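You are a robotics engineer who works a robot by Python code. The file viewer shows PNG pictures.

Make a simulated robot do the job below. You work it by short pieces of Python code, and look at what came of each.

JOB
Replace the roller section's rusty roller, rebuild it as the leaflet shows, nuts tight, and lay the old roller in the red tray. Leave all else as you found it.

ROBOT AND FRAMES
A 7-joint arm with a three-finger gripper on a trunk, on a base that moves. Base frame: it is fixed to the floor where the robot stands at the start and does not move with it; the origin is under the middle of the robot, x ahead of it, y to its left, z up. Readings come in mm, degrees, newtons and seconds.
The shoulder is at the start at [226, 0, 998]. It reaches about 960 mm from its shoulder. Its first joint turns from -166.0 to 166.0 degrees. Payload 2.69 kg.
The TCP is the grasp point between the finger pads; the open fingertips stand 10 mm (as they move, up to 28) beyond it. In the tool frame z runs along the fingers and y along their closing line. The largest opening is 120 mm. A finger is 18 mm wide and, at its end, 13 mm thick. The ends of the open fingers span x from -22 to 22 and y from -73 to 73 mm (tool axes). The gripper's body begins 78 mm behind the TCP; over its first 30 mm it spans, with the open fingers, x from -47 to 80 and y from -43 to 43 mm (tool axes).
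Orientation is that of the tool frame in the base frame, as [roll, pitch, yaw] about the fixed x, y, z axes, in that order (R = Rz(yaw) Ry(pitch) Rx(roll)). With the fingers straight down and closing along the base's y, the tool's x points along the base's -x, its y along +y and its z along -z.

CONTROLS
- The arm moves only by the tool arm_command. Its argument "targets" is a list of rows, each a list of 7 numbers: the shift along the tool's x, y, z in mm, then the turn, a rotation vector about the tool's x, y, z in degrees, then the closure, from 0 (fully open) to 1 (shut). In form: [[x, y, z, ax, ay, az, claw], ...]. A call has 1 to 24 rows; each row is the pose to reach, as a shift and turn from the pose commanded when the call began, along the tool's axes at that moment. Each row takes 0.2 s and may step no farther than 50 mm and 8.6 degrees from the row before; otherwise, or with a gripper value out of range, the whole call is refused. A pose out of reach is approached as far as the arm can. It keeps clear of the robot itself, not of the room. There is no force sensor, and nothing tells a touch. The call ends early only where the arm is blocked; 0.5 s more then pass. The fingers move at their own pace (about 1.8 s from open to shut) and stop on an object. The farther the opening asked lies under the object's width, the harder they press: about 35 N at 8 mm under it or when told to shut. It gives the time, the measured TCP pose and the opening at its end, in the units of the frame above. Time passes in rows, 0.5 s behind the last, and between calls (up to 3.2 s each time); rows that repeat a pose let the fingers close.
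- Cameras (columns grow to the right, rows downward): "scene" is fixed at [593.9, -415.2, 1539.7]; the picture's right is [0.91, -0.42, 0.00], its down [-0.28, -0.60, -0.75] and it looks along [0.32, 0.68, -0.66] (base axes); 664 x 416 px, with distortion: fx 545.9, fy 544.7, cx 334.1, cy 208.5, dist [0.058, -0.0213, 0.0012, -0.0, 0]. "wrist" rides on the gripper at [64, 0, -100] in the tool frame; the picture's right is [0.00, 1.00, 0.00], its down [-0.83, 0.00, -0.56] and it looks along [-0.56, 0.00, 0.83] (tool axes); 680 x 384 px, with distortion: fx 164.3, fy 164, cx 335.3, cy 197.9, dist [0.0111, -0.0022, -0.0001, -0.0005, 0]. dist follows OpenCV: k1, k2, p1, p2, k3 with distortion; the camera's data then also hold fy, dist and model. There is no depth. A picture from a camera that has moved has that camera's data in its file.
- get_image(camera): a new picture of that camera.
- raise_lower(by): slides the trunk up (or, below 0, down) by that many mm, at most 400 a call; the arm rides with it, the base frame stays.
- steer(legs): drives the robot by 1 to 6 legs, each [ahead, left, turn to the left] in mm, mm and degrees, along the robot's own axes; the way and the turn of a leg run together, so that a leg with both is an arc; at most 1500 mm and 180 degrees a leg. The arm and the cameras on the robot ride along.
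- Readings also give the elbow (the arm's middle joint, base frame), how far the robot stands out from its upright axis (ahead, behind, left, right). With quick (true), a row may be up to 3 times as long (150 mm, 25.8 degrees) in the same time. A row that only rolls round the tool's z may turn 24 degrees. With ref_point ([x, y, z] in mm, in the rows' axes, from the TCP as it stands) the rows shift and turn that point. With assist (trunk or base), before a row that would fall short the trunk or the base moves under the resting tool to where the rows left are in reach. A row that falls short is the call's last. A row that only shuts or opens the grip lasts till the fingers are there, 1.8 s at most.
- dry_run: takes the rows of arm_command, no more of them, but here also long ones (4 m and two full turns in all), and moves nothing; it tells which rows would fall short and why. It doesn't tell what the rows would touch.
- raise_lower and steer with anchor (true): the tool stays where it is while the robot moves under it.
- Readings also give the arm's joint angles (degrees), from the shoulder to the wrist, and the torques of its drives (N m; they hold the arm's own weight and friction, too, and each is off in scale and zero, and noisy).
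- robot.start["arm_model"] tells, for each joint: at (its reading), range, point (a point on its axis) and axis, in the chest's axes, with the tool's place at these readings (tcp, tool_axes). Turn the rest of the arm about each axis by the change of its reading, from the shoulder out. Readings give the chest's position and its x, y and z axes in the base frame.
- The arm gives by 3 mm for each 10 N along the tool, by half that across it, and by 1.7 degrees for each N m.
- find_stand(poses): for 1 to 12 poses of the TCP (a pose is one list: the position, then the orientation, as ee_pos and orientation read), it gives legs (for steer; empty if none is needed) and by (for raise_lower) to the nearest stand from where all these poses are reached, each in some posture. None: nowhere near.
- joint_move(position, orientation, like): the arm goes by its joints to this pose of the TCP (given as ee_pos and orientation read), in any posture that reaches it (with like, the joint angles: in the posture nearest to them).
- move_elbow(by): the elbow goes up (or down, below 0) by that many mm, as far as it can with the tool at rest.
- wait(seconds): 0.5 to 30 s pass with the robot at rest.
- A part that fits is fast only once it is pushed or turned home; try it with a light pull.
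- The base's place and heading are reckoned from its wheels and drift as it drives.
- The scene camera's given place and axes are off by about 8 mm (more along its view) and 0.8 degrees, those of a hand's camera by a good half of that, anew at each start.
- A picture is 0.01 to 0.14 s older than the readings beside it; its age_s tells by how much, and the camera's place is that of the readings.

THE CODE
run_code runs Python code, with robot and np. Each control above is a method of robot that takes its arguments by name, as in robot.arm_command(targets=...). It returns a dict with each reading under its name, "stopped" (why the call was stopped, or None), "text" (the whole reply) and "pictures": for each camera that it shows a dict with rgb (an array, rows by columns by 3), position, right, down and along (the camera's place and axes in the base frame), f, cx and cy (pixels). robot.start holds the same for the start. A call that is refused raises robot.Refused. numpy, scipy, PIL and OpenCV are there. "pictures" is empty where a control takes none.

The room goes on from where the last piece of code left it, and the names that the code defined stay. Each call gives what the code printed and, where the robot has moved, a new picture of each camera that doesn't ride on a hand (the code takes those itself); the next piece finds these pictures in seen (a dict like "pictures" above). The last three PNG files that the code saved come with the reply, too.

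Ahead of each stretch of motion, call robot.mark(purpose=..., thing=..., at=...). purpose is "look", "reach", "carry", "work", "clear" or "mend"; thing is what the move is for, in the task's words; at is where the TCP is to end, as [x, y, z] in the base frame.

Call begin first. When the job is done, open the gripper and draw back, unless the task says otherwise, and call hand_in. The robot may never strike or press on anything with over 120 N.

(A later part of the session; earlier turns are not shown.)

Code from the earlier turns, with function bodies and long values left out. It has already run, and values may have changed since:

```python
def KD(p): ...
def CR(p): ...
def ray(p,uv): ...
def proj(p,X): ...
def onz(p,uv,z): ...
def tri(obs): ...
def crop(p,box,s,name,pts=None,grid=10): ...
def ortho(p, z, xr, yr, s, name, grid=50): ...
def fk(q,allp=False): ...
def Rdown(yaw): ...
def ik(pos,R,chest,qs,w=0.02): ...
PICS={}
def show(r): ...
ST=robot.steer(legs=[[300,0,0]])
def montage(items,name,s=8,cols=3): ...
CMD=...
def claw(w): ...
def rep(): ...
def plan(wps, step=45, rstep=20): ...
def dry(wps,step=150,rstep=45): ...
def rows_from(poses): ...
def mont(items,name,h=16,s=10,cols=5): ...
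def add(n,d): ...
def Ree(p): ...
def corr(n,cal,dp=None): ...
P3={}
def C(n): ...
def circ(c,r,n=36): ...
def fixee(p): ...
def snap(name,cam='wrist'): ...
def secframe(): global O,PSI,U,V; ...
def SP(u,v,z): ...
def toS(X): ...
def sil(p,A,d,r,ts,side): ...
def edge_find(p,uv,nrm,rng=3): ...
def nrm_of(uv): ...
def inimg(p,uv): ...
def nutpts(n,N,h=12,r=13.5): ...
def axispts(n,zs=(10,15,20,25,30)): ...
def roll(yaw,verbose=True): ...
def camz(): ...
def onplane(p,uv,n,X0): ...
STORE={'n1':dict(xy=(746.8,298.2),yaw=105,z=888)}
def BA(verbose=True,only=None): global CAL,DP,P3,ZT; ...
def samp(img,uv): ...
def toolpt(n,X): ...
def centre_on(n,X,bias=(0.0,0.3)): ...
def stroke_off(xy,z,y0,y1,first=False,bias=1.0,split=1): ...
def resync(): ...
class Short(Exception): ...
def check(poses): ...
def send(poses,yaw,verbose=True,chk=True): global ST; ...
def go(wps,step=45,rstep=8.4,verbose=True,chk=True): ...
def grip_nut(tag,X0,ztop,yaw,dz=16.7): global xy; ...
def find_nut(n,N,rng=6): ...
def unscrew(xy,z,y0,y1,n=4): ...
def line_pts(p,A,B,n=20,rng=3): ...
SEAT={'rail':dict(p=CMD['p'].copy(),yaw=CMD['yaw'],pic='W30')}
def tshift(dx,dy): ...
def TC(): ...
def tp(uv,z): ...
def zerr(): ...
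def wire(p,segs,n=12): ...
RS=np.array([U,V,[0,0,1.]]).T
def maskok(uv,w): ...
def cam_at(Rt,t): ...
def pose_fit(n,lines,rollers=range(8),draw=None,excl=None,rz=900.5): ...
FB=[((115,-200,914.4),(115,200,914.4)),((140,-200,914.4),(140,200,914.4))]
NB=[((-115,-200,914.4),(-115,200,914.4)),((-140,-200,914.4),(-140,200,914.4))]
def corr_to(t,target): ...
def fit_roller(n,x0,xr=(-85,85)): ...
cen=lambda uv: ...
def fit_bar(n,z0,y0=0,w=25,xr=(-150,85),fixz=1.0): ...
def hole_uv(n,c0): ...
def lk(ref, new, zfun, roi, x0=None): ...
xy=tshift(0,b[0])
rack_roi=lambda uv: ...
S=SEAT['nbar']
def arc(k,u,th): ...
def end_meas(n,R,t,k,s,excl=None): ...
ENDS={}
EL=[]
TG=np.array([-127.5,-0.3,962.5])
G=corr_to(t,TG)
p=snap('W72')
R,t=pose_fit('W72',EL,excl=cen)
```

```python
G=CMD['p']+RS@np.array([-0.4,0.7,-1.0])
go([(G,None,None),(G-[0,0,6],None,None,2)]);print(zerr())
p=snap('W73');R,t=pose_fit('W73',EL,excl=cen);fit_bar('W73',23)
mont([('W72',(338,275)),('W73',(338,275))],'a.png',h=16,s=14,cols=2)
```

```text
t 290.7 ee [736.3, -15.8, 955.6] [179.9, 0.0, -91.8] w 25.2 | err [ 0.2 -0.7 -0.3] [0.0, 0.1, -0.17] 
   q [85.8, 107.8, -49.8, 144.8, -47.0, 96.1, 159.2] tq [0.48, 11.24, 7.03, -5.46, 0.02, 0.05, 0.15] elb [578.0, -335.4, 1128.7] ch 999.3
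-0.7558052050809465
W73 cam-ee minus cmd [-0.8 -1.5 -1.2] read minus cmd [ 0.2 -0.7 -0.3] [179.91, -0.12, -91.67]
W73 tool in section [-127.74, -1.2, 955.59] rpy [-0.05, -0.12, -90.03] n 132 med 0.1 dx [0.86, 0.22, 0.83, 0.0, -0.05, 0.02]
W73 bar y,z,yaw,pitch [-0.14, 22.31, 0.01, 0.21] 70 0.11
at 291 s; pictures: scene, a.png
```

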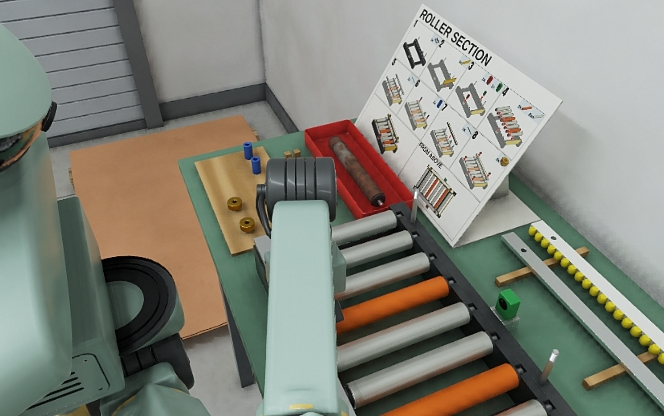

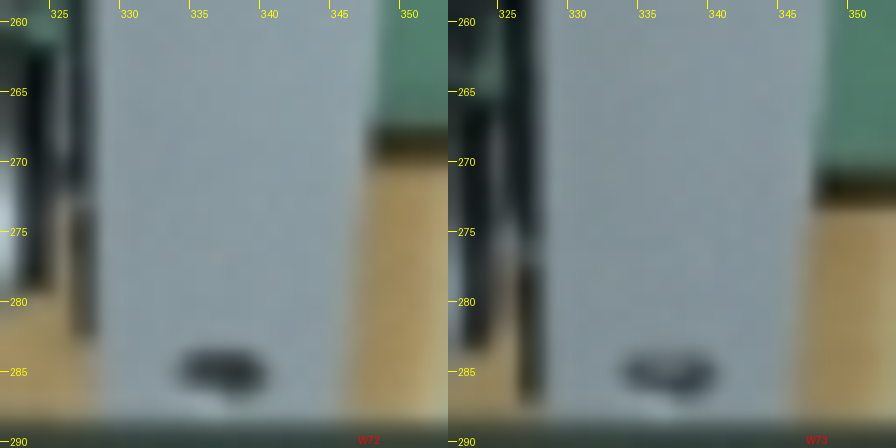

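```python
robot.mark(purpose='work',thing='near keeper bar',at=[G[0],G[1],938])
go([([G[0],G[1]+.4,942],None,None,5),([G[0],G[1]+.4,935],None,None,3.5)]);print(zerr())
p=snap('W74');R,t=pose_fit('W74',EL,excl=cen);fit_bar('W74',23)
mont([('W53',(342,220)),('W74',(342,220))],'a.png',h=70,s=5,cols=2)
```

```text
t 291.9 ee [737.1, -15.0, 939.2] [179.9, -0.2, -91.6] w 25.2 | err [ 1.  -0.3  4.2] [-0.2, 0.11, 0.02] 
   q [85.6, 107.4, -52.6, 146.7, -49.5, 94.2, 159.8] tq [-0.45, 10.48, 6.31, -5.2, -0.24, -0.51, 0.14] elb [580.6, -333.4, 1126.0] ch 999.4
3.3149300880393184
W74 cam-ee minus cmd [0.5 1.  2.4] read minus cmd [ 1.  -0.3  4.2] [179.9, -0.15, -91.69]
W74 tool in section [-127.55, 0.25, 938.11] rpy [-0.08, -0.15, -90.03] n 122 med 0.11 dx [-0.17, -1.23, 0.68, 0.01, -0.02, 0.04]
W74 bar y,z,yaw,pitch [-0.11, 22.41, 0.02, 0.3] 70 0.11
at 292 s; pictures: scene, a.png
```

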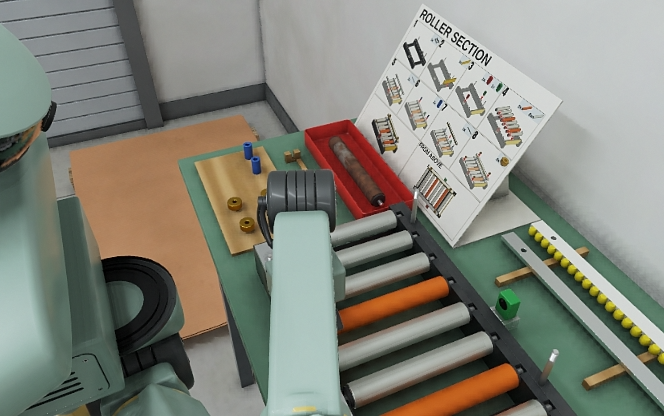

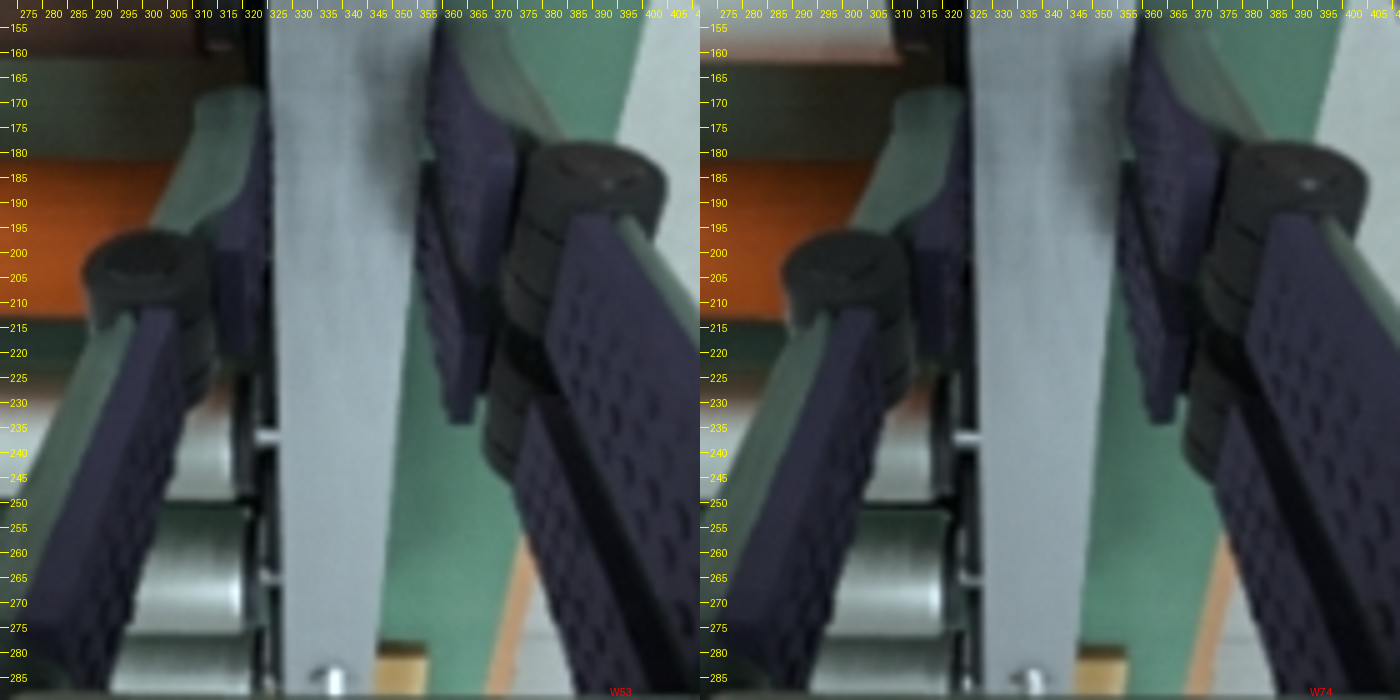

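```python
robot.mark(purpose='clear',thing='near keeper bar',at=[G[0],G[1],975])
go([([G[0],G[1]+.4,937.5],None,None),(None,None,claw(35)),([G[0]+2,G[1],972],None,None,14)],verbose=False)
S=STORE['fbar']
robot.mark(purpose='reach',thing='far keeper bar',at=S['p'].tolist())
go([((860,-40,1010),-45,None),((1070,-112,1000),60,None),(S['p']+[-3,0,48],S['yaw'],None,30),(S['p']+[0,0,18],None,None,15)])
p=snap('W75');b=fit_bar('W75',40)
for n in('W46','W48','W49','W50'): fit_bar(n,23);print(hole_uv(n,(337.5,285)))
crop(p,(0,0,680,384),2,'a.png',grid=50)
```

```text
t 299.6 ee [1151.7, -128.0, 911.0] [179.9, 0.3, 88.3] w 34.3 | err [-0.3  0.   1.3] [-0.3, -0.09, -0.07] 
   q [43.0, 101.5, -83.7, 62.3, -82.9, 100.8, -68.1] tq [0.35, 24.97, 10.13, -0.33, 0.06, 0.04, 0.14] elb [809.3, -216.8, 1073.2] ch 999.4
W75 cam-ee minus cmd [-2.9  0.3 -0.4] read minus cmd [-0.3  0.   1.3] [179.88, 0.3, 88.31]
W75 bar y,z,yaw,pitch [0.03, 40.16, 0.09, 0.14] 96 0.11
W46 bar y,z,yaw,pitch [-0.13, 22.01, -0.02, 0.18] 70 0.1
[337.8 285.4]
W48 bar y,z,yaw,pitch [-0.14, 22.29, -0.03, -0.0] 70 0.1
[337.2 284.6]
W49 bar y,z,yaw,pitch [-0.1, 22.05, -0.03, 0.06] 70 0.11
[337.2 284.5]
W50 bar y,z,yaw,pitch [0.01, 21.85, -0.05, 0.09] 96 0.09
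[337.3 284.6]
at 300 s; pictures: scene, a.png
```

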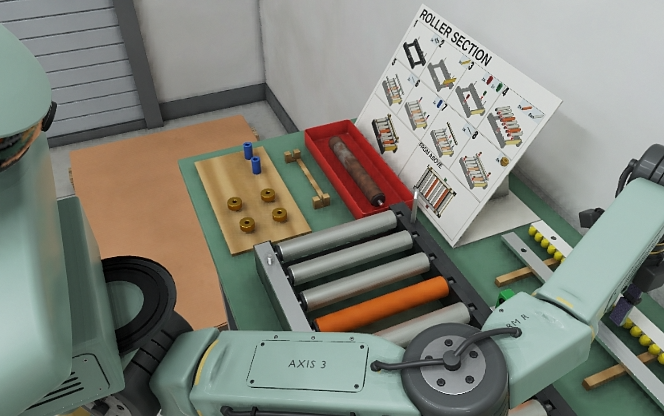

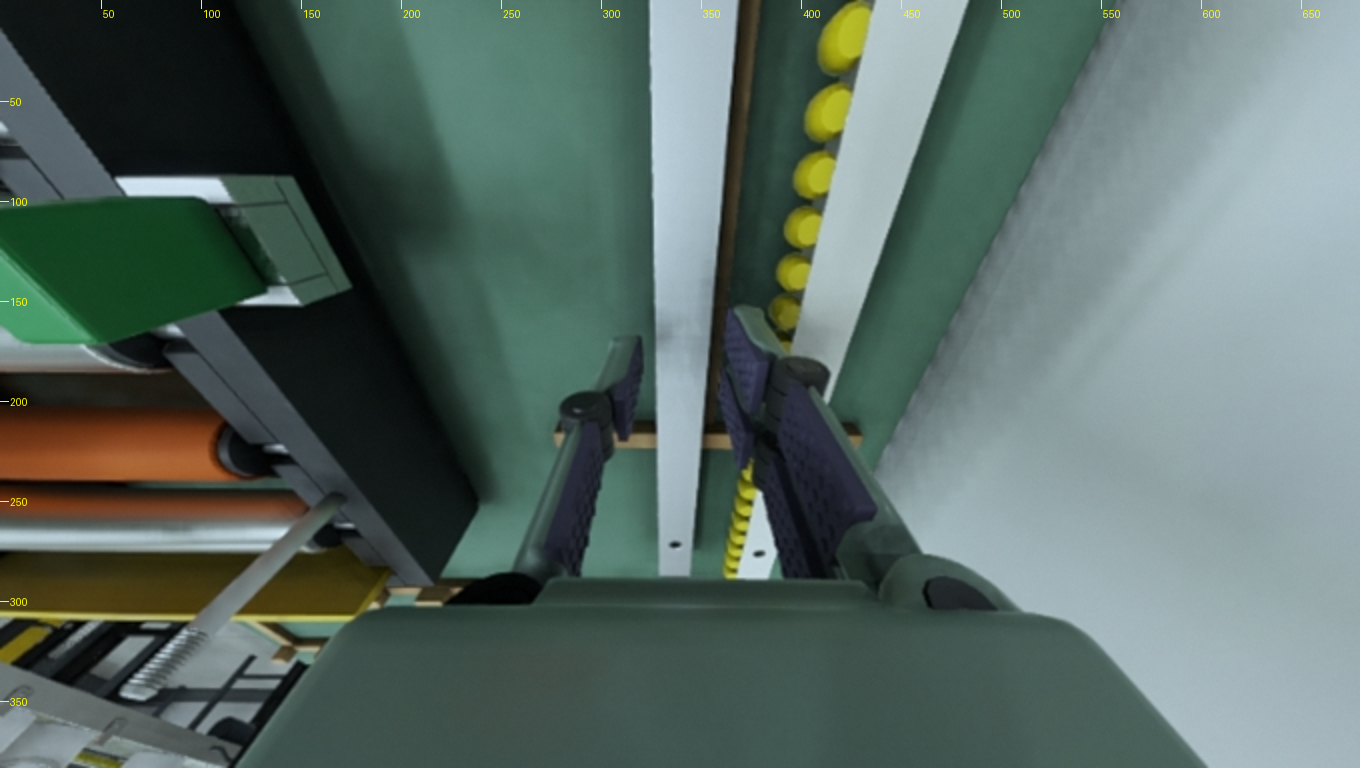

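```python
xy=tshift(0,b[0]);go([((*xy,891.5),None,None,9)])
p=snap('W76');fit_bar('W76',23)
roi2=lambda uv:(uv[:,0]>262)&(uv[:,0]<510-uv[:,1]*.3)
x=lk('W49','W76',lambda uv:np.full(len(uv),22.),roi2)
if np.linalg.norm(x[:3])>1.0:
    G=CMD['p']-CMD['R']@x[:3]*.8;go([(G,None,claw(31)),(None,None,1.0)])
else: go([(None,None,1.0)])
p=snap('W77');fit_bar('W77',23);INH=lk('W49','W77',lambda uv:np.full(len(uv),22.),roi2);print(hole_uv('W77',(337.5,285)))
```

```text
t 300.6 ee [1152.2, -128.4, 892.6] [179.9, 0.2, 88.3] w 34.3 | err [ 0.2 -0.4  1.1] [-0.2, -0.09, -0.07] 
   q [43.5, 100.1, -84.5, 63.6, -83.6, 99.4, -67.6] tq [-0.19, 24.88, 9.94, -0.66, 0.0, 0.0, 0.06] elb [807.3, -222.0, 1062.4] ch 999.4
W76 cam-ee minus cmd [-0.6 -0.2 -1.1] read minus cmd [ 0.2 -0.4  1.1] [179.83, 0.22, 88.32]
W76 bar y,z,yaw,pitch [-0.25, 21.51, 0.02, -0.08] 96 0.11
lk W49 -> W76 [0.76, 0.09, 0.15, 0.04, -0.15, -0.05] 3558 med 0.13
t 301.3 ee [1152.2, -128.3, 892.7] [-180.0, 0.2, 88.3] w 25.3 | err [ 0.2 -0.3  1.2] [-0.2, 0.01, -0.07] 
   q [43.4, 100.1, -84.5, 63.5, -83.6, 99.4, -67.6] tq [-0.08, 24.77, 9.9, -0.44, 0.09, 0.16, 0.1] elb [808.4, -219.2, 1065.8] ch 999.4
W77 cam-ee minus cmd [-0.6 -0.2 -1. ] read minus cmd [ 0.2 -0.3  1.2] [179.86, 0.23, 88.32]
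W77 bar y,z,yaw,pitch [-0.05, 21.54, 0.02, -0.09] 70 0.11
lk W49 -> W77 [0.78, -0.02, -0.11, -0.08, -0.06, -0.08] 3178 med 0.14
[337.1 284.8]
at 301 s; pictures: scene
```

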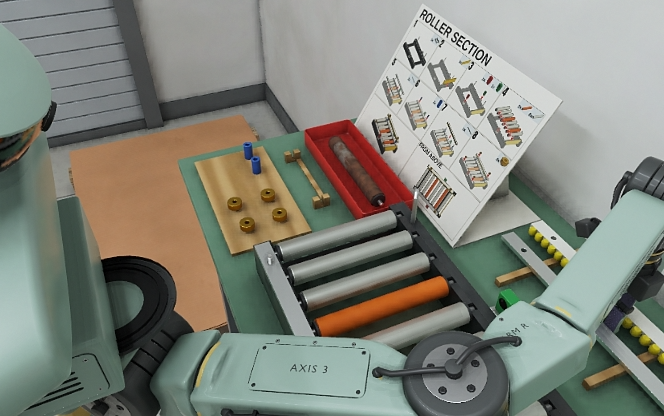

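```python
S=SEAT['fbar'];G=S['p']+RS@np.array([0,0.8,0])
robot.mark(purpose='carry',thing='far keeper bar',at=G.tolist())
go([((*xy,920),None,None,14),((1130,-128,960),None,None),((1045,-126,1022),None,None),((1005,-85,1032),None,None),([G[0],G[1],1028],S['yaw'],None,30),([G[0],G[1],1016],None,None,6)])
p=snap('W78');fit_bar('W78',23);print(hole_uv('W78',(337.5,285)));R,t=pose_fit('W78',EL+NB,excl=cen,draw='a.png')
pose_fit('W46',EL+NB,excl=cen);pose_fit('W48',EL+NB,excl=cen);
```

```text
t 304.8 ee [989.9, -20.7, 1014.4] [179.9, 0.2, 88.3] w 25.3 | err [-0.4  0.8 -1.6] [-0.2, -0.09, -0.07] 
   q [56.0, 111.9, -70.4, 97.8, -65.0, 105.1, -39.7] tq [0.11, 18.01, 11.11, -2.63, -0.04, 0.0, 0.14] elb [738.4, -252.6, 1144.0] ch 999.8
W78 cam-ee minus cmd [-0.8  1.2 -0.6] read minus cmd [-0.4  0.8 -1.6] [179.86, 0.19, 88.29]
W78 bar y,z,yaw,pitch [-0.13, 21.76, 0.02, -0.3] 70 0.11
[337.1 284.8]
W78 tool in section [125.08, 2.29, 1016.04] rpy [-0.17, 0.15, 89.99] n 208 med 0.08 dx [-0.54, 0.16, 0.63, 0.05, -0.03, 0.08]
W46 tool in section [127.51, 0.15, 938.04] rpy [0.34, -0.03, 89.98] n 168 med 0.11 dx [1.68, -0.11, 1.18, -0.01, -0.03, 0.03]
W48 tool in section [125.94, 0.54, 1026.54] rpy [0.19, 0.06, 89.96] n 204 med 0.09 dx [0.29, 0.63, 1.01, 0.15, -0.04, -0.05]
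at 305 s; pictures: scene, a.png
```

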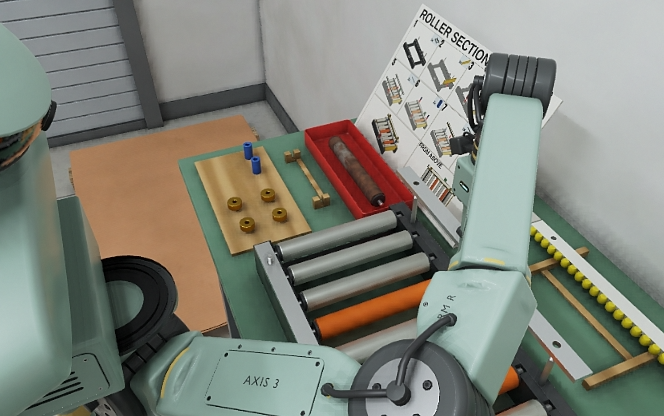

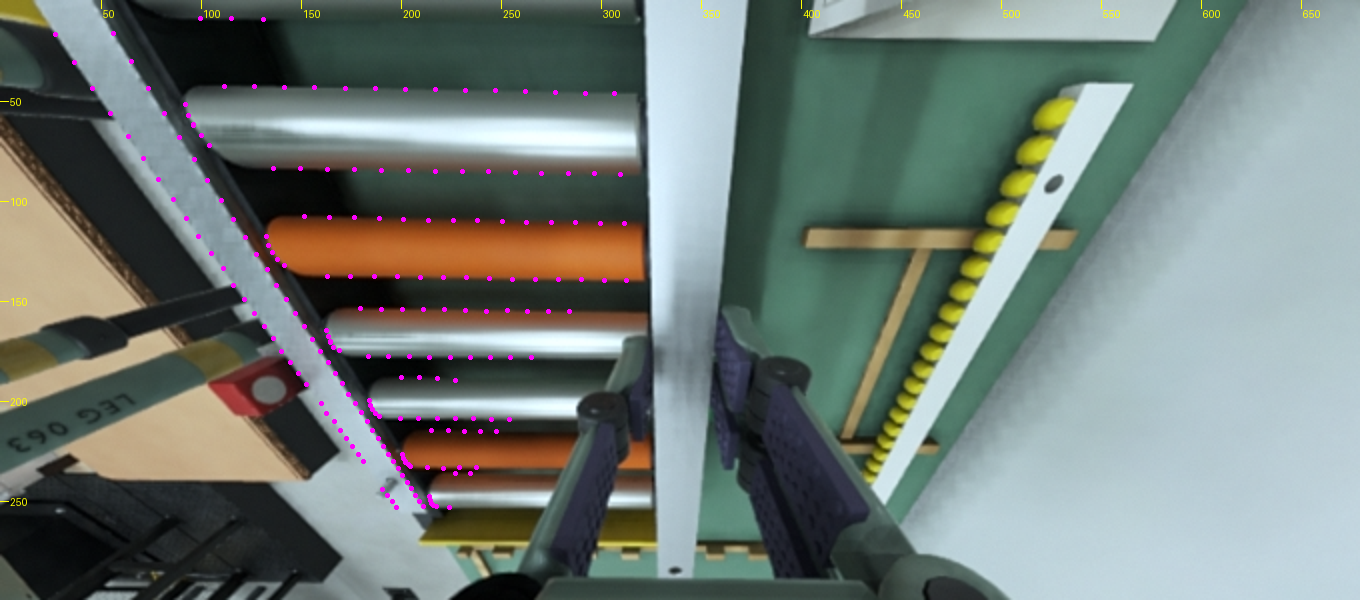

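```python
cen2=lambda uv:(uv[:,0]>320.5+uv[:,1]*.02)&(uv[:,0]<378-uv[:,1]*.08)
def calib_line(n,R,t,a,b,z,rng=3):
    c=cam_at(R,t);c['rgb']=PICS[n]['rgb'];uv=np.linspace(a,b,20);q,g=edge_find(c,uv,nrm_of(uv),rng);X=onz(c,q[g>7],z)
    m=X.mean(0);d=np.linalg.svd(X-m)[2][0];s=(X-m)@d;print(np.round(m+d*s.min(),2),np.round(m+d*s.max(),2),round(np.abs(np.cross(X-m,d)).max(),2));return (m+d*s.min(),m+d*s.max())
R44,t44=pose_fit('W44',FB+NB+EL)
XL=[calib_line('W44',R44,t44,(640,30),(470,266),874.4),calib_line('W44',R44,t44,(417.6,119),(415.6,130),860.4,2),calib_line('W44',R44,t44,(420,118),(520,119),860.4,2),calib_line('W44',R44,t44,(420,130.5),(520,131),860.4,2)]
for n in('W46','W48','W78'): R,t=pose_fit(n,EL+NB+XL,excl=cen2,draw='a.png')
print({(k,s):end_meas('W78',R,t,k,s) for k in (2,3) for s in(1,)})
```

```text
W44 tool in section [128.48, -0.84, 961.06] rpy [0.29, 0.06, 89.93] n 266 med 0.1 dx [0.33, 0.55, 1.22, 0.07, 0.16, 0.03]
[ 371.2 -146.6  874.4] [362.9 104.  874.4] 6.96
[214.5  35.2 860.4] [215.3  24.5 860.4] 0.24
[215.6  36.2 860.4] [324.1  35.9 860.4] 0.34
[219.   24.6 860.4] [331.6  24.2 860.4] 0.32
W46 tool in section [127.33, 0.37, 937.96] rpy [0.29, 0.17, 90.03] n 231 med 0.15 dx [1.49, 0.11, 1.1, -0.21, -0.08, 0.08]
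W48 tool in section [125.28, 0.97, 1027.06] rpy [-0.0, 0.18, 90.03] n 281 med 0.13 dx [-0.38, 1.06, 1.52, 0.03, -0.23, 0.02]
W78 tool in section [124.82, 2.49, 1016.28] rpy [-0.27, 0.25, 90.0] n 285 med 0.13 dx [-0.8, 0.37, 0.87, -0.05, -0.13, 0.09]
{(2, 1): np.float64(103.9), (3, 1): np.float64(103.2)}
at 305 s; pictures: a.png
```

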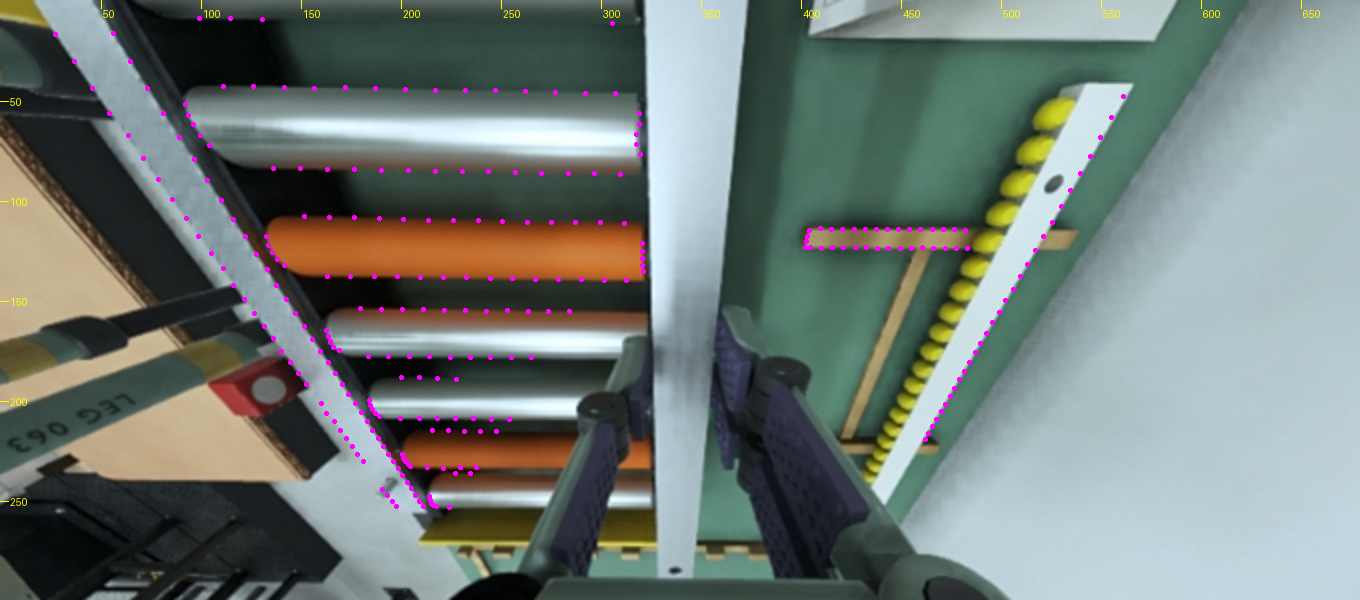

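```python
XL=XL[1:]
R,t=pose_fit('W78',EL+NB+XL,excl=cen2)
TG=np.array([127.5,0.9,1011.5]);d=TG-t;d[:2]*=.85
G=CMD['p']+RS@d;go([(G,None,None,3)])
p=snap('W79');R,t=pose_fit('W79',EL+NB+XL,excl=cen2)
```

```text
W78 tool in section [125.08, 2.15, 1015.81] rpy [-0.13, 0.15, 89.96] n 255 med 0.09 dx [-0.54, 0.03, 0.39, 0.05, 0.01, 0.05]
t 305.6 ee [991.0, -22.1, 1011.6] [179.9, 0.2, 88.3] w 25.3 | err [-1.4  0.5 -0.1] [-0.2, -0.09, -0.07] 
   q [56.1, 111.5, -70.7, 97.9, -65.4, 104.8, -40.0] tq [-0.19, 17.75, 10.88, -2.89, -0.07, -0.03, 0.15] elb [737.3, -259.5, 1141.8] ch 999.8
W79 cam-ee minus cmd [-2.  -0.2 -0.7] read minus cmd [-1.4  0.5 -0.1] [179.9, 0.2, 88.25]
W79 tool in section [126.95, 0.34, 1011.74] rpy [-0.12, 0.11, 89.95] n 259 med 0.1 dx [0.37, 0.79, 0.72, 0.09, -0.03, 0.08]
at 306 s; pictures: scene
```

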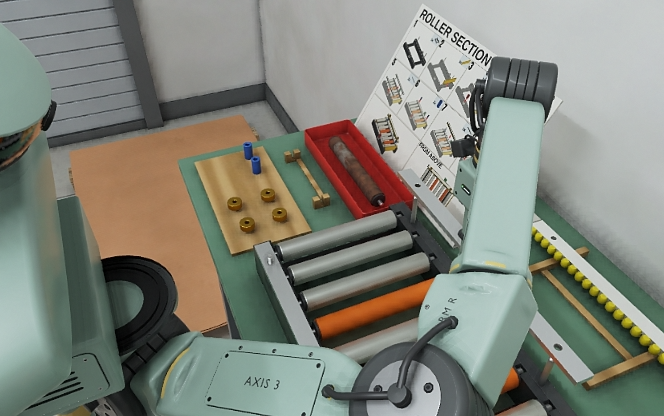

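```python
G=CMD['p']+RS@np.array([0.4,0.4,-1.5])
go([(G,None,None),(G-[0,0,7],None,None,2.4)]);print(zerr())
p=snap('W80');R,t=pose_fit('W80',EL+NB+XL,excl=cen2);fit_bar('W80',23);print(hole_uv('W80',(337.5,285)))
s=snap('S80','scene')
mont([('W80',(338,275)),('S80',(415,185)),('S80',(556,352))],'a.png',h=16,s=14,cols=3)
```

```text
t 306.6 ee [993.8, -23.1, 1002.3] [180.0, 0.2, 88.4] w 25.3 | err [ 1.  -0.9 -0.9] [-0.2, 0.01, 0.03] 
   q [56.1, 110.9, -71.4, 98.5, -66.1, 104.1, -39.9] tq [-0.24, 18.29, 10.95, -3.02, -0.09, -0.03, 0.16] elb [740.3, -259.1, 1137.1] ch 999.8
-0.36897836059449673
W80 cam-ee minus cmd [-0.4 -0.2  0.2] read minus cmd [ 1.  -0.9 -0.9] [-180.0, 0.22, 88.39]
W80 tool in section [128.49, 0.48, 1002.82] rpy [-0.05, 0.11, 90.01] n 258 med 0.11 dx [-0.06, 0.42, -0.53, 0.11, -0.05, -0.0]
W80 bar y,z,yaw,pitch [-0.15, 21.58, 0.02, -0.24] 70 0.11
[337.4 285.2]
at 307 s; pictures: scene, a.png
```

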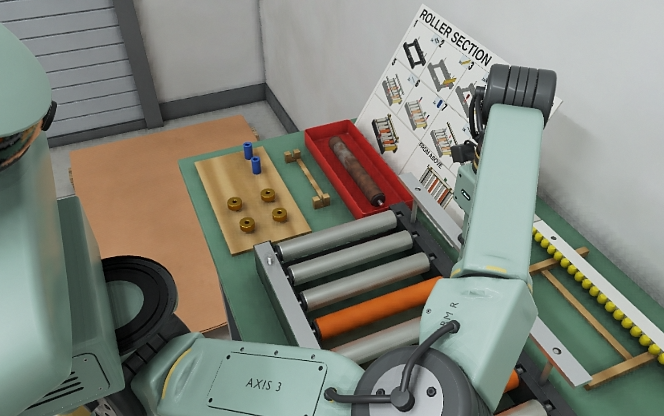

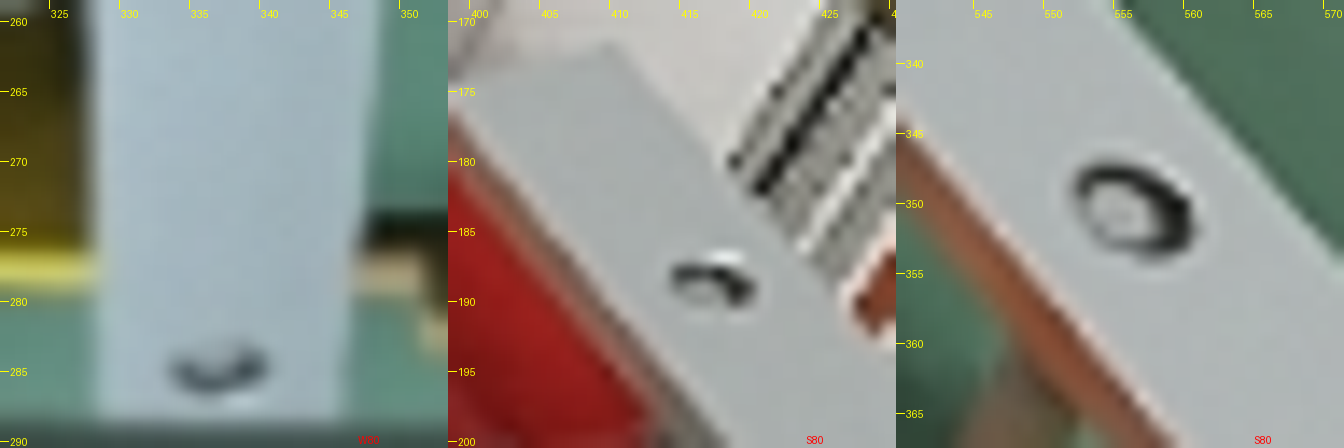

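```python
G=CMD['p']+RS@np.array([-1.3,0.2,0])
robot.mark(purpose='work',thing='far keeper bar',at=[G[0],G[1],938])
go([([G[0],G[1],975],None,None,8)],verbose=False);e=zerr();print(e);assert e<2
go([([G[0]-.4,G[1],944],None,None,8),([G[0]-.4,G[1],934.5],None,None,3.5)]);print(zerr())
p=snap('W81');R,t=pose_fit('W81',EL+NB+XL,excl=cen2);fit_bar('W81',23)
mont([('W46',(342,220)),('W81',(342,220))],'a.png',h=70,s=5,cols=2)
```

```text
-1.4332977858268805
t 309.3 ee [990.6, -22.0, 938.6] [179.9, 0.1, 88.4] w 25.3 | err [-0.5 -0.   4.1] [-0.1, -0.1, 0.03] 
   q [57.4, 106.1, -76.1, 104.7, -70.8, 98.8, -37.9] tq [-0.58, 15.72, 8.23, -1.26, 0.16, 0.05, 0.1] elb [739.8, -274.1, 1107.8] ch 998.5
3.5263346973279113
W81 cam-ee minus cmd [-1.3  0.6  3. ] read minus cmd [-0.5 -0.   4.1] [179.75, 0.14, 88.29]
W81 tool in section [126.84, 1.13, 937.84] rpy [-0.07, 0.12, 90.01] n 207 med 0.11 dx [0.9, 0.1, 0.39, 0.02, 0.18, 0.1]
W81 bar y,z,yaw,pitch [-0.12, 21.41, 0.01, -0.04] 70 0.11
at 309 s; pictures: scene, a.png
```

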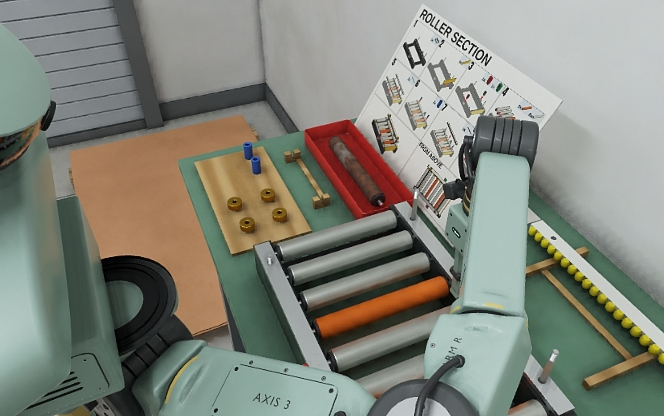

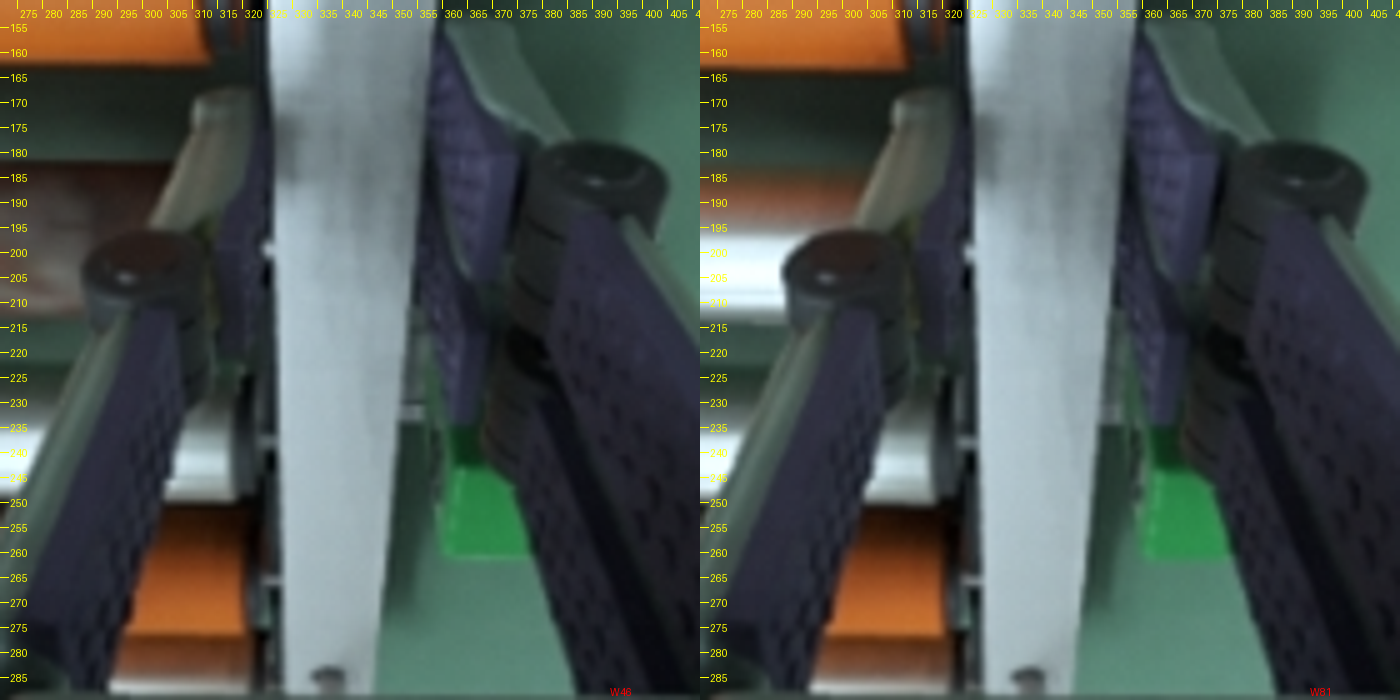

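```python
robot.mark(purpose='clear',thing='far keeper bar',at=[G[0],G[1],975])
go([([G[0],G[1],937.3],None,None),(None,None,claw(35)),([G[0],G[1],975],None,None,14)],verbose=False)
S=STORE['spL'];xy=S['xy']+[0,0.7]
robot.mark(purpose='reach',thing='left blue spacer',at=[*xy,895])
go([((925,70,995),None,None),((835,400,975),None,claw(32)),((*xy,945),None,None,30),((*xy,922),None,None,15)])
p=snap('W82');crop(p,(290,130,400,240),8,'b.png',pts=axispts('W82',(35,68)))
```

```text
t 314.4 ee [819.6, 452.7, 921.0] [-179.9, 0.1, 88.3] w 32.1 | err [ 2.3  0.4 -1. ] [-0.1, 0.1, -0.07] 
   q [-10.7, 111.6, -88.3, 89.2, -68.3, 92.0, 11.9] tq [0.88, 20.27, 11.1, -2.31, 0.01, 0.0, 0.15] elb [848.9, 93.4, 1131.9] ch 998.1
W82 cam-ee minus cmd [ 0.5 -0.2 -2.6] read minus cmd [ 2.3  0.4 -1. ] [179.93, 0.17, 88.24]
at 314 s; pictures: scene, b.png
```

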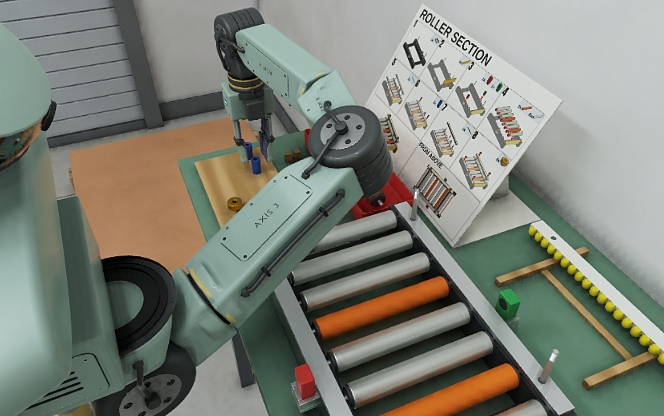

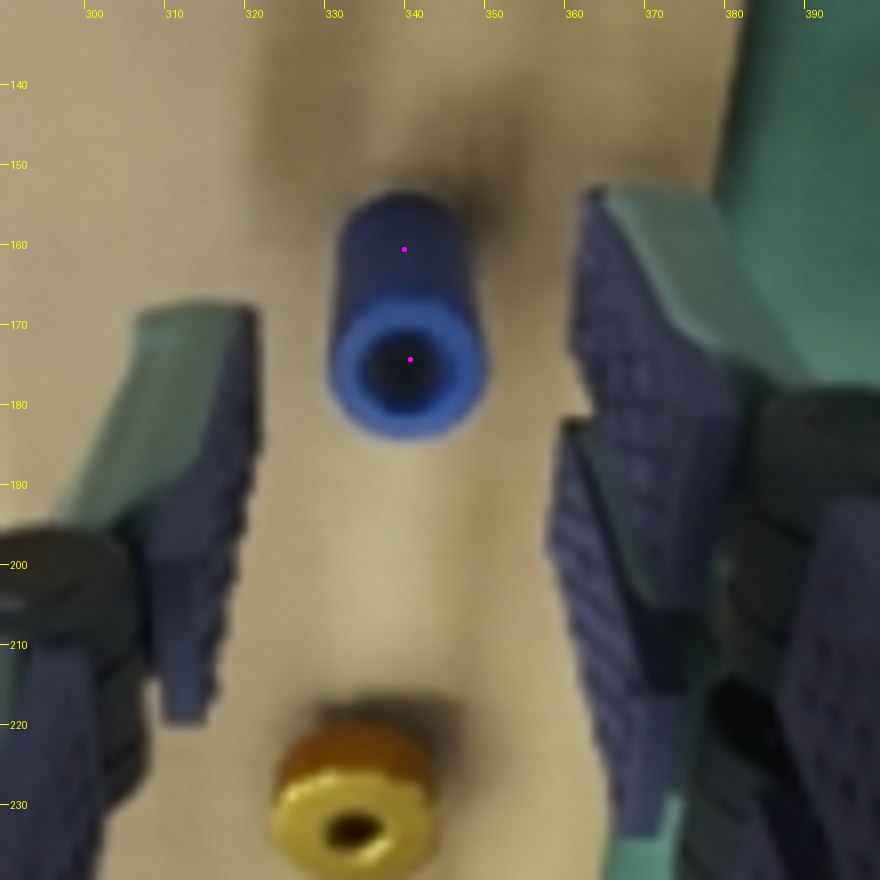

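```python
t_=tp((340.5,175.7),33.3);print(t_)
xy=tshift(t_[0]+.5,t_[1]-.4)
go([((*xy,895.5),None,claw(28),14),(None,None,1.0)])
FL=P3['FL'][:2];robot.mark(purpose='carry',thing='left blue spacer',at=[*FL,956])
go([((*xy,915),None,None,7),((830,425,975),None,None),((950,220,1050),None,None),((*FL,1068),None,None,35),((*FL,1056),None,None,8)])
p=snap('W83');crop(p,(290,120,400,230),9,'b.png',pts=axispts('W83',(8,41,78)))
R,t=pose_fit('W83',EL+NB+FB,excl=lambda uv:(abs(uv[:,0]-341)<16)&(uv[:,1]>150))
```

```text
[-0.4 -0.3 33.3]
t 316.1 ee [817.2, 451.7, 894.2] [-179.9, 0.1, 88.3] w 16.7 | err [ 0.6 -0.7 -1.3] [-0.1, 0.1, -0.07] 
   q [-10.4, 109.8, -90.1, 91.1, -70.1, 89.7, 12.8] tq [0.37, 19.86, 10.9, -3.32, -0.31, -0.05, 0.09] elb [854.8, 91.7, 1118.9] ch 998.1
t 319.6 ee [998.1, 143.2, 1055.8] [180.0, 0.1, 88.3] w 16.7 | err [ 1.8  0.8 -0.2] [-0.1, 0.0, -0.07] 
   q [31.0, 114.2, -70.1, 86.5, -65.6, 109.7, -24.7] tq [0.37, 18.52, 10.37, -2.44, 0.04, -0.03, 0.16] elb [822.3, -145.7, 1156.1] ch 998.1
W83 cam-ee minus cmd [ 0.7  0.9 -0.7] read minus cmd [ 1.8  0.8 -0.2] [180.0, 0.13, 88.26]
W83 tool in section [129.35, 166.75, 1056.24] rpy [0.01, 0.04, 89.94] n 201 med 0.12 dx [0.93, 0.96, 0.9, 0.09, 0.01, 0.05]
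at 320 s; pictures: scene, b.png
```

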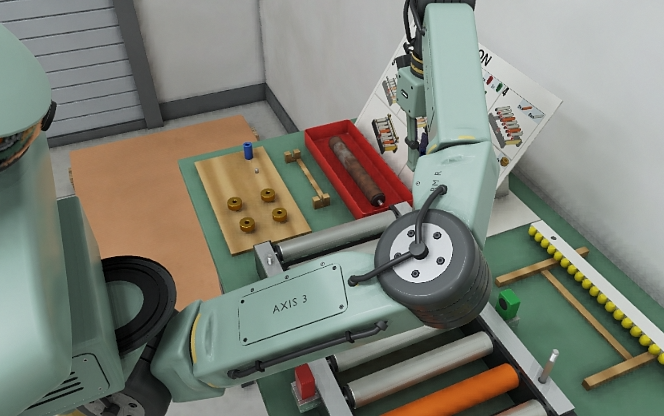

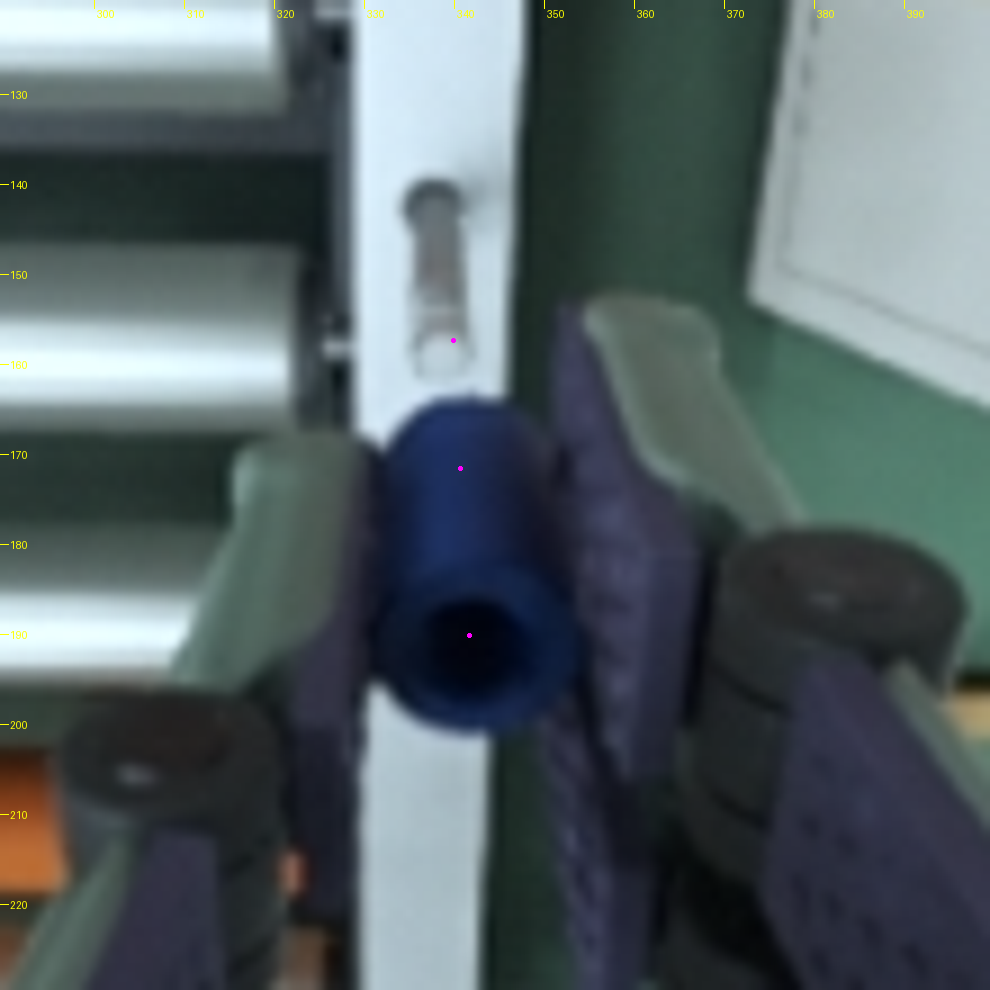

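```python
spx=lambda uv:(abs(uv[:,0]-341)<16)&(uv[:,1]>150)
def put_on(tag,t,TG,zs,lines,excl,tol=.6):
    # approach to just above the tip, trim once, then slide on
    d=np.array(TG,float)-t;d[:2]*=.9;G=CMD['p']+RS@d;go([(G,None,None,14)],verbose=False)
    snap(tag);R,t=pose_fit(tag,lines,excl=excl);d=np.array(TG,float)-t;d[2]=-.5
    if np.linalg.norm(d[:2])>2.5: raise Short('off by %s'%d)
    d[:2]*=.8;G=CMD['p']+RS@d;go([(G,None,None),(G-[0,0,zs],None,None,2.5)],verbose=False);e=zerr();print('zerr',e);return e
top=tp((342.2,191.8),7.3);bot=tp((341.2,163.6),40.3)-[8.6,0,0];o=(top+bot)/2;print(top,bot)
e=put_on('W84',t,(127.5-o[1],165-o[0],1021.5),9,EL+NB+FB,spx)
p=snap('W85');pose_fit('W85',EL+NB+FB,excl=spx);crop(p,(290,120,400,230),6,'b.png')
```

```text
[-1.1  0.4  7.3] [-0.4  0.2 40.3]
W84 cam-ee minus cmd [-0.5  1.7 -2.9] read minus cmd [ 1.1  1.6 -1.7] [179.9, 0.05, 88.18]
W84 tool in section [126.57, 165.41, 1020.18] rpy [-0.07, 0.01, 89.89] n 191 med 0.09 dx [1.27, -0.33, 1.83, 0.03, 0.03, 0.08]
zerr -0.5462836003371194
W85 cam-ee minus cmd [ 1.6  0.9 -1.3] read minus cmd [0.2 0.2 0.2] [179.91, 0.02, 88.37]
W85 tool in section [126.73, 164.9, 1012.38] rpy [-0.09, -0.0, 89.96] n 197 med 0.1 dx [-1.09, -0.35, 1.96, 0.02, 0.0, -0.04]
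at 322 s; pictures: scene, b.png
```

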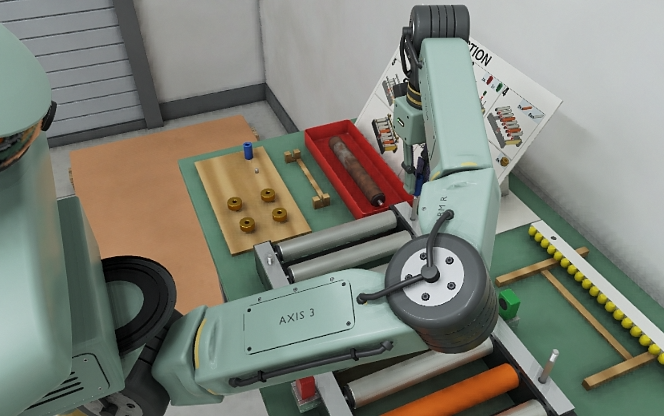

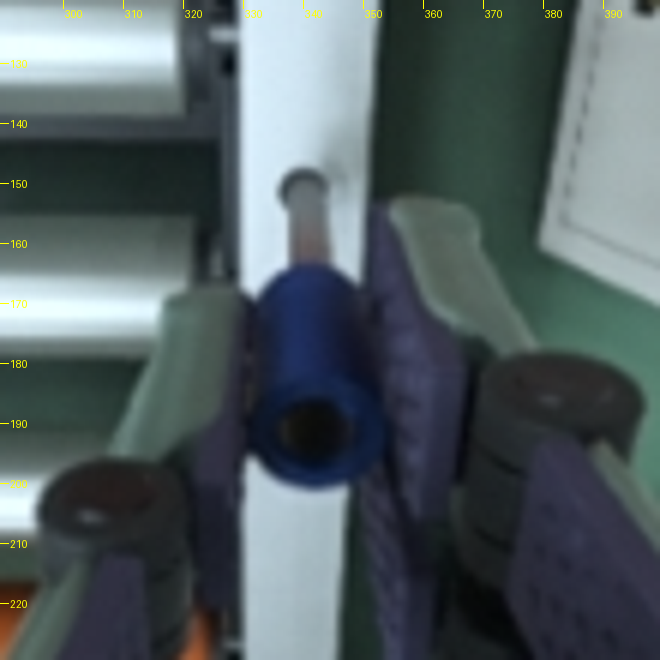

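```python
G=CMD['p'].copy()+RS@np.array([.2,.5,0])
go([([G[0],G[1],962],None,None,10),([G[0],G[1],952.5],None,None,3.5)]);print(zerr())
p=snap('W86');pose_fit('W86',EL+NB+FB,excl=spx)
assert ST['ee_pos'][2]<958
robot.mark(purpose='clear',thing='left blue spacer',at=[G[0],G[1],1020])
go([([G[0],G[1],954.5],None,None),(None,None,claw(34)),([G[0],G[1],1020],None,None,22)],verbose=False)
S=STORE['spR'];xy=S['xy']+[-.5,0]
robot.mark(purpose='reach',thing='right blue spacer',at=[*xy,895])
go([((960,210,1025),None,None),((830,470,975),None,claw(32)),((*xy,945),None,None,30),((*xy,922),None,None,15)])
p=snap('W87');mont([('W86',(342,190)),('W87',(341,176),axispts('W87',(34,68)))],'a.png',h=40,s=9,cols=2)
```

```text
t 323.7 ee [996.0, 140.9, 953.6] [180.0, 0.1, 88.3] w 16.3 | err [ 1.  -1.5  1.1] [-0.1, 0.0, -0.07] 
   q [34.1, 105.9, -75.5, 98.0, -71.9, 101.7, -21.0] tq [-0.55, 17.65, 10.37, -2.06, -0.09, -0.26, 0.08] elb [830.9, -167.4, 1106.3] ch 998.1
1.0865739164725028
W86 cam-ee minus cmd [-0.3 -1.2  1.1] read minus cmd [ 1.  -1.5  1.1] [179.88, 0.15, 88.25]
W86 tool in section [127.36, 165.38, 954.07] rpy [-0.1, 0.04, 89.92] n 161 med 0.13 dx [1.09, 1.8, 0.5, 0.12, 0.02, 0.04]
t 328.5 ee [820.8, 508.6, 923.2] [-179.8, 0.1, 88.2] w 32.3 | err [2.4 0.9 1.2] [-0.09, 0.2, -0.18] 
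   q [-20.6, 109.9, -90.5, 76.4, -70.3, 94.1, 9.1] tq [0.98, 22.02, 10.7, -1.9, 0.06, 0.0, 0.05] elb [830.5, 148.7, 1121.1] ch 998.1
W87 cam-ee minus cmd [ 1.1  0.5 -0.2] read minus cmd [2.4 0.9 1.2] [-179.84, 0.03, 88.22]
at 329 s; pictures: scene, a.png
```

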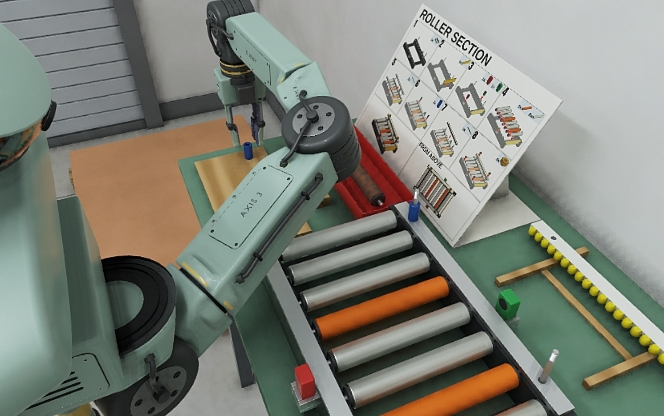

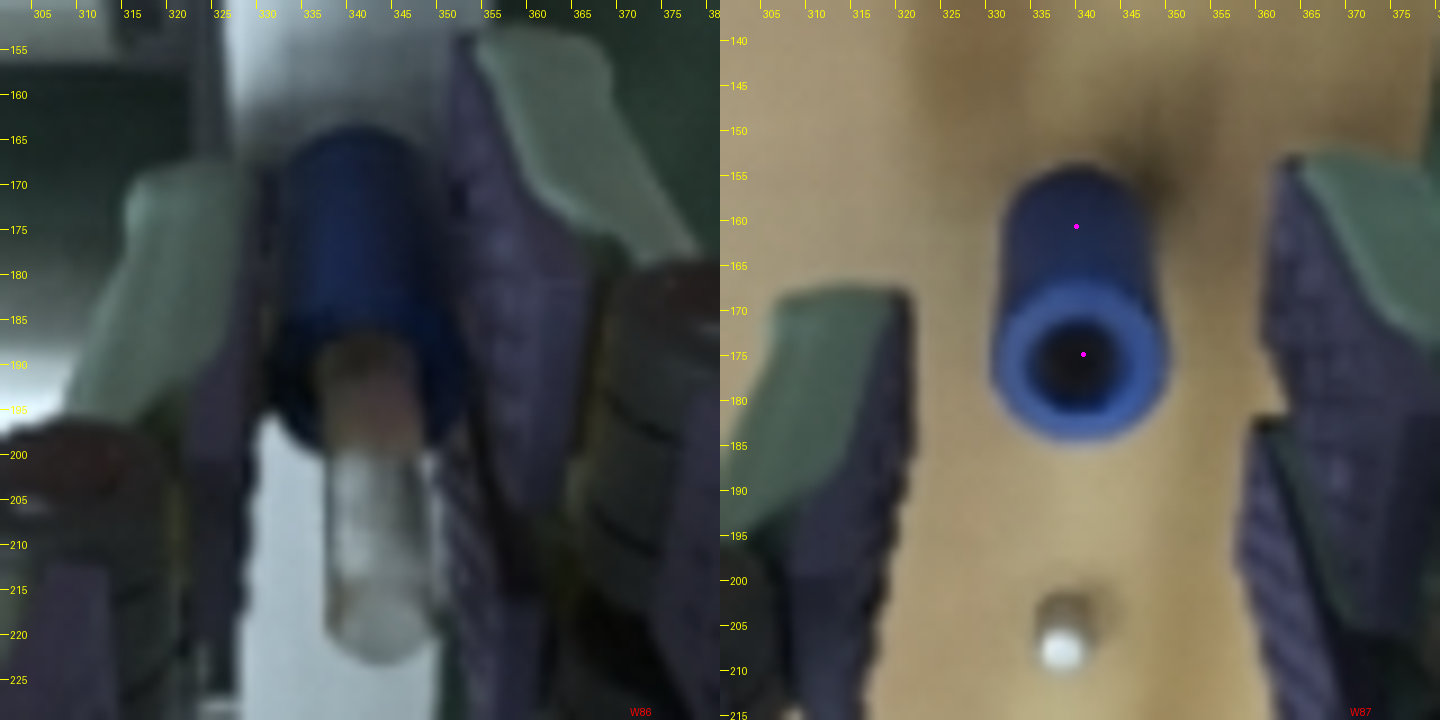

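```python
t_=tp((340.4,175.9),35);print(t_)
xy=tshift(t_[0]+.6,t_[1]-.4)
go([((*xy,895.2),None,claw(28),14),(None,None,1.0)])
FR=P3['FR'][:2];robot.mark(purpose='carry',thing='right blue spacer',at=[*FR,956])
go([((*xy,915),None,None,7),((828,460,975),None,None),((880,100,1035),None,None),((970,-165,1065),None,None),((*FR,1062),None,None,25),((*FR,1052),None,None,10)])
p=snap('W88');crop(p,(290,120,400,230),9,'b.png',pts=axispts('W88',(8,41,74)))
R,t=pose_fit('W88',EL+NB+FB,excl=spx)
```

```text
[-1.5 -0.4 35. ]
t 330.0 ee [820.3, 506.3, 895.5] [-179.7, 0.0, 88.3] w 16.7 | err [ 2.7 -0.6  0.3] [0.01, 0.3, -0.07] 
   q [-19.8, 108.0, -91.8, 78.7, -71.7, 91.8, 9.9] tq [0.37, 22.01, 10.6, -2.61, -0.19, 0.05, 0.11] elb [839.3, 144.2, 1110.4] ch 998.1
t 335.3 ee [986.6, -187.1, 1054.1] [-179.8, 0.1, 88.3] w 16.7 | err [-0.3  0.3  2.1] [-0.09, 0.2, -0.08] 
   q [69.0, 112.1, -68.7, 86.0, -67.8, 111.4, -63.2] tq [0.15, 18.75, 10.34, -2.33, 0.02, 0.04, 0.05] elb [673.1, -296.9, 1144.0] ch 998.1
W88 cam-ee minus cmd [ 0.7  2.4 -0.9] read minus cmd [-0.3  0.3  2.1] [-179.95, 0.04, 88.23]
W88 tool in section [127.53, -163.49, 1053.64] rpy [0.12, 0.09, 89.89] n 186 med 0.14 dx [-0.88, -0.81, 2.5, -0.06, 0.06, 0.03]
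at 335 s; pictures: scene, b.png
```

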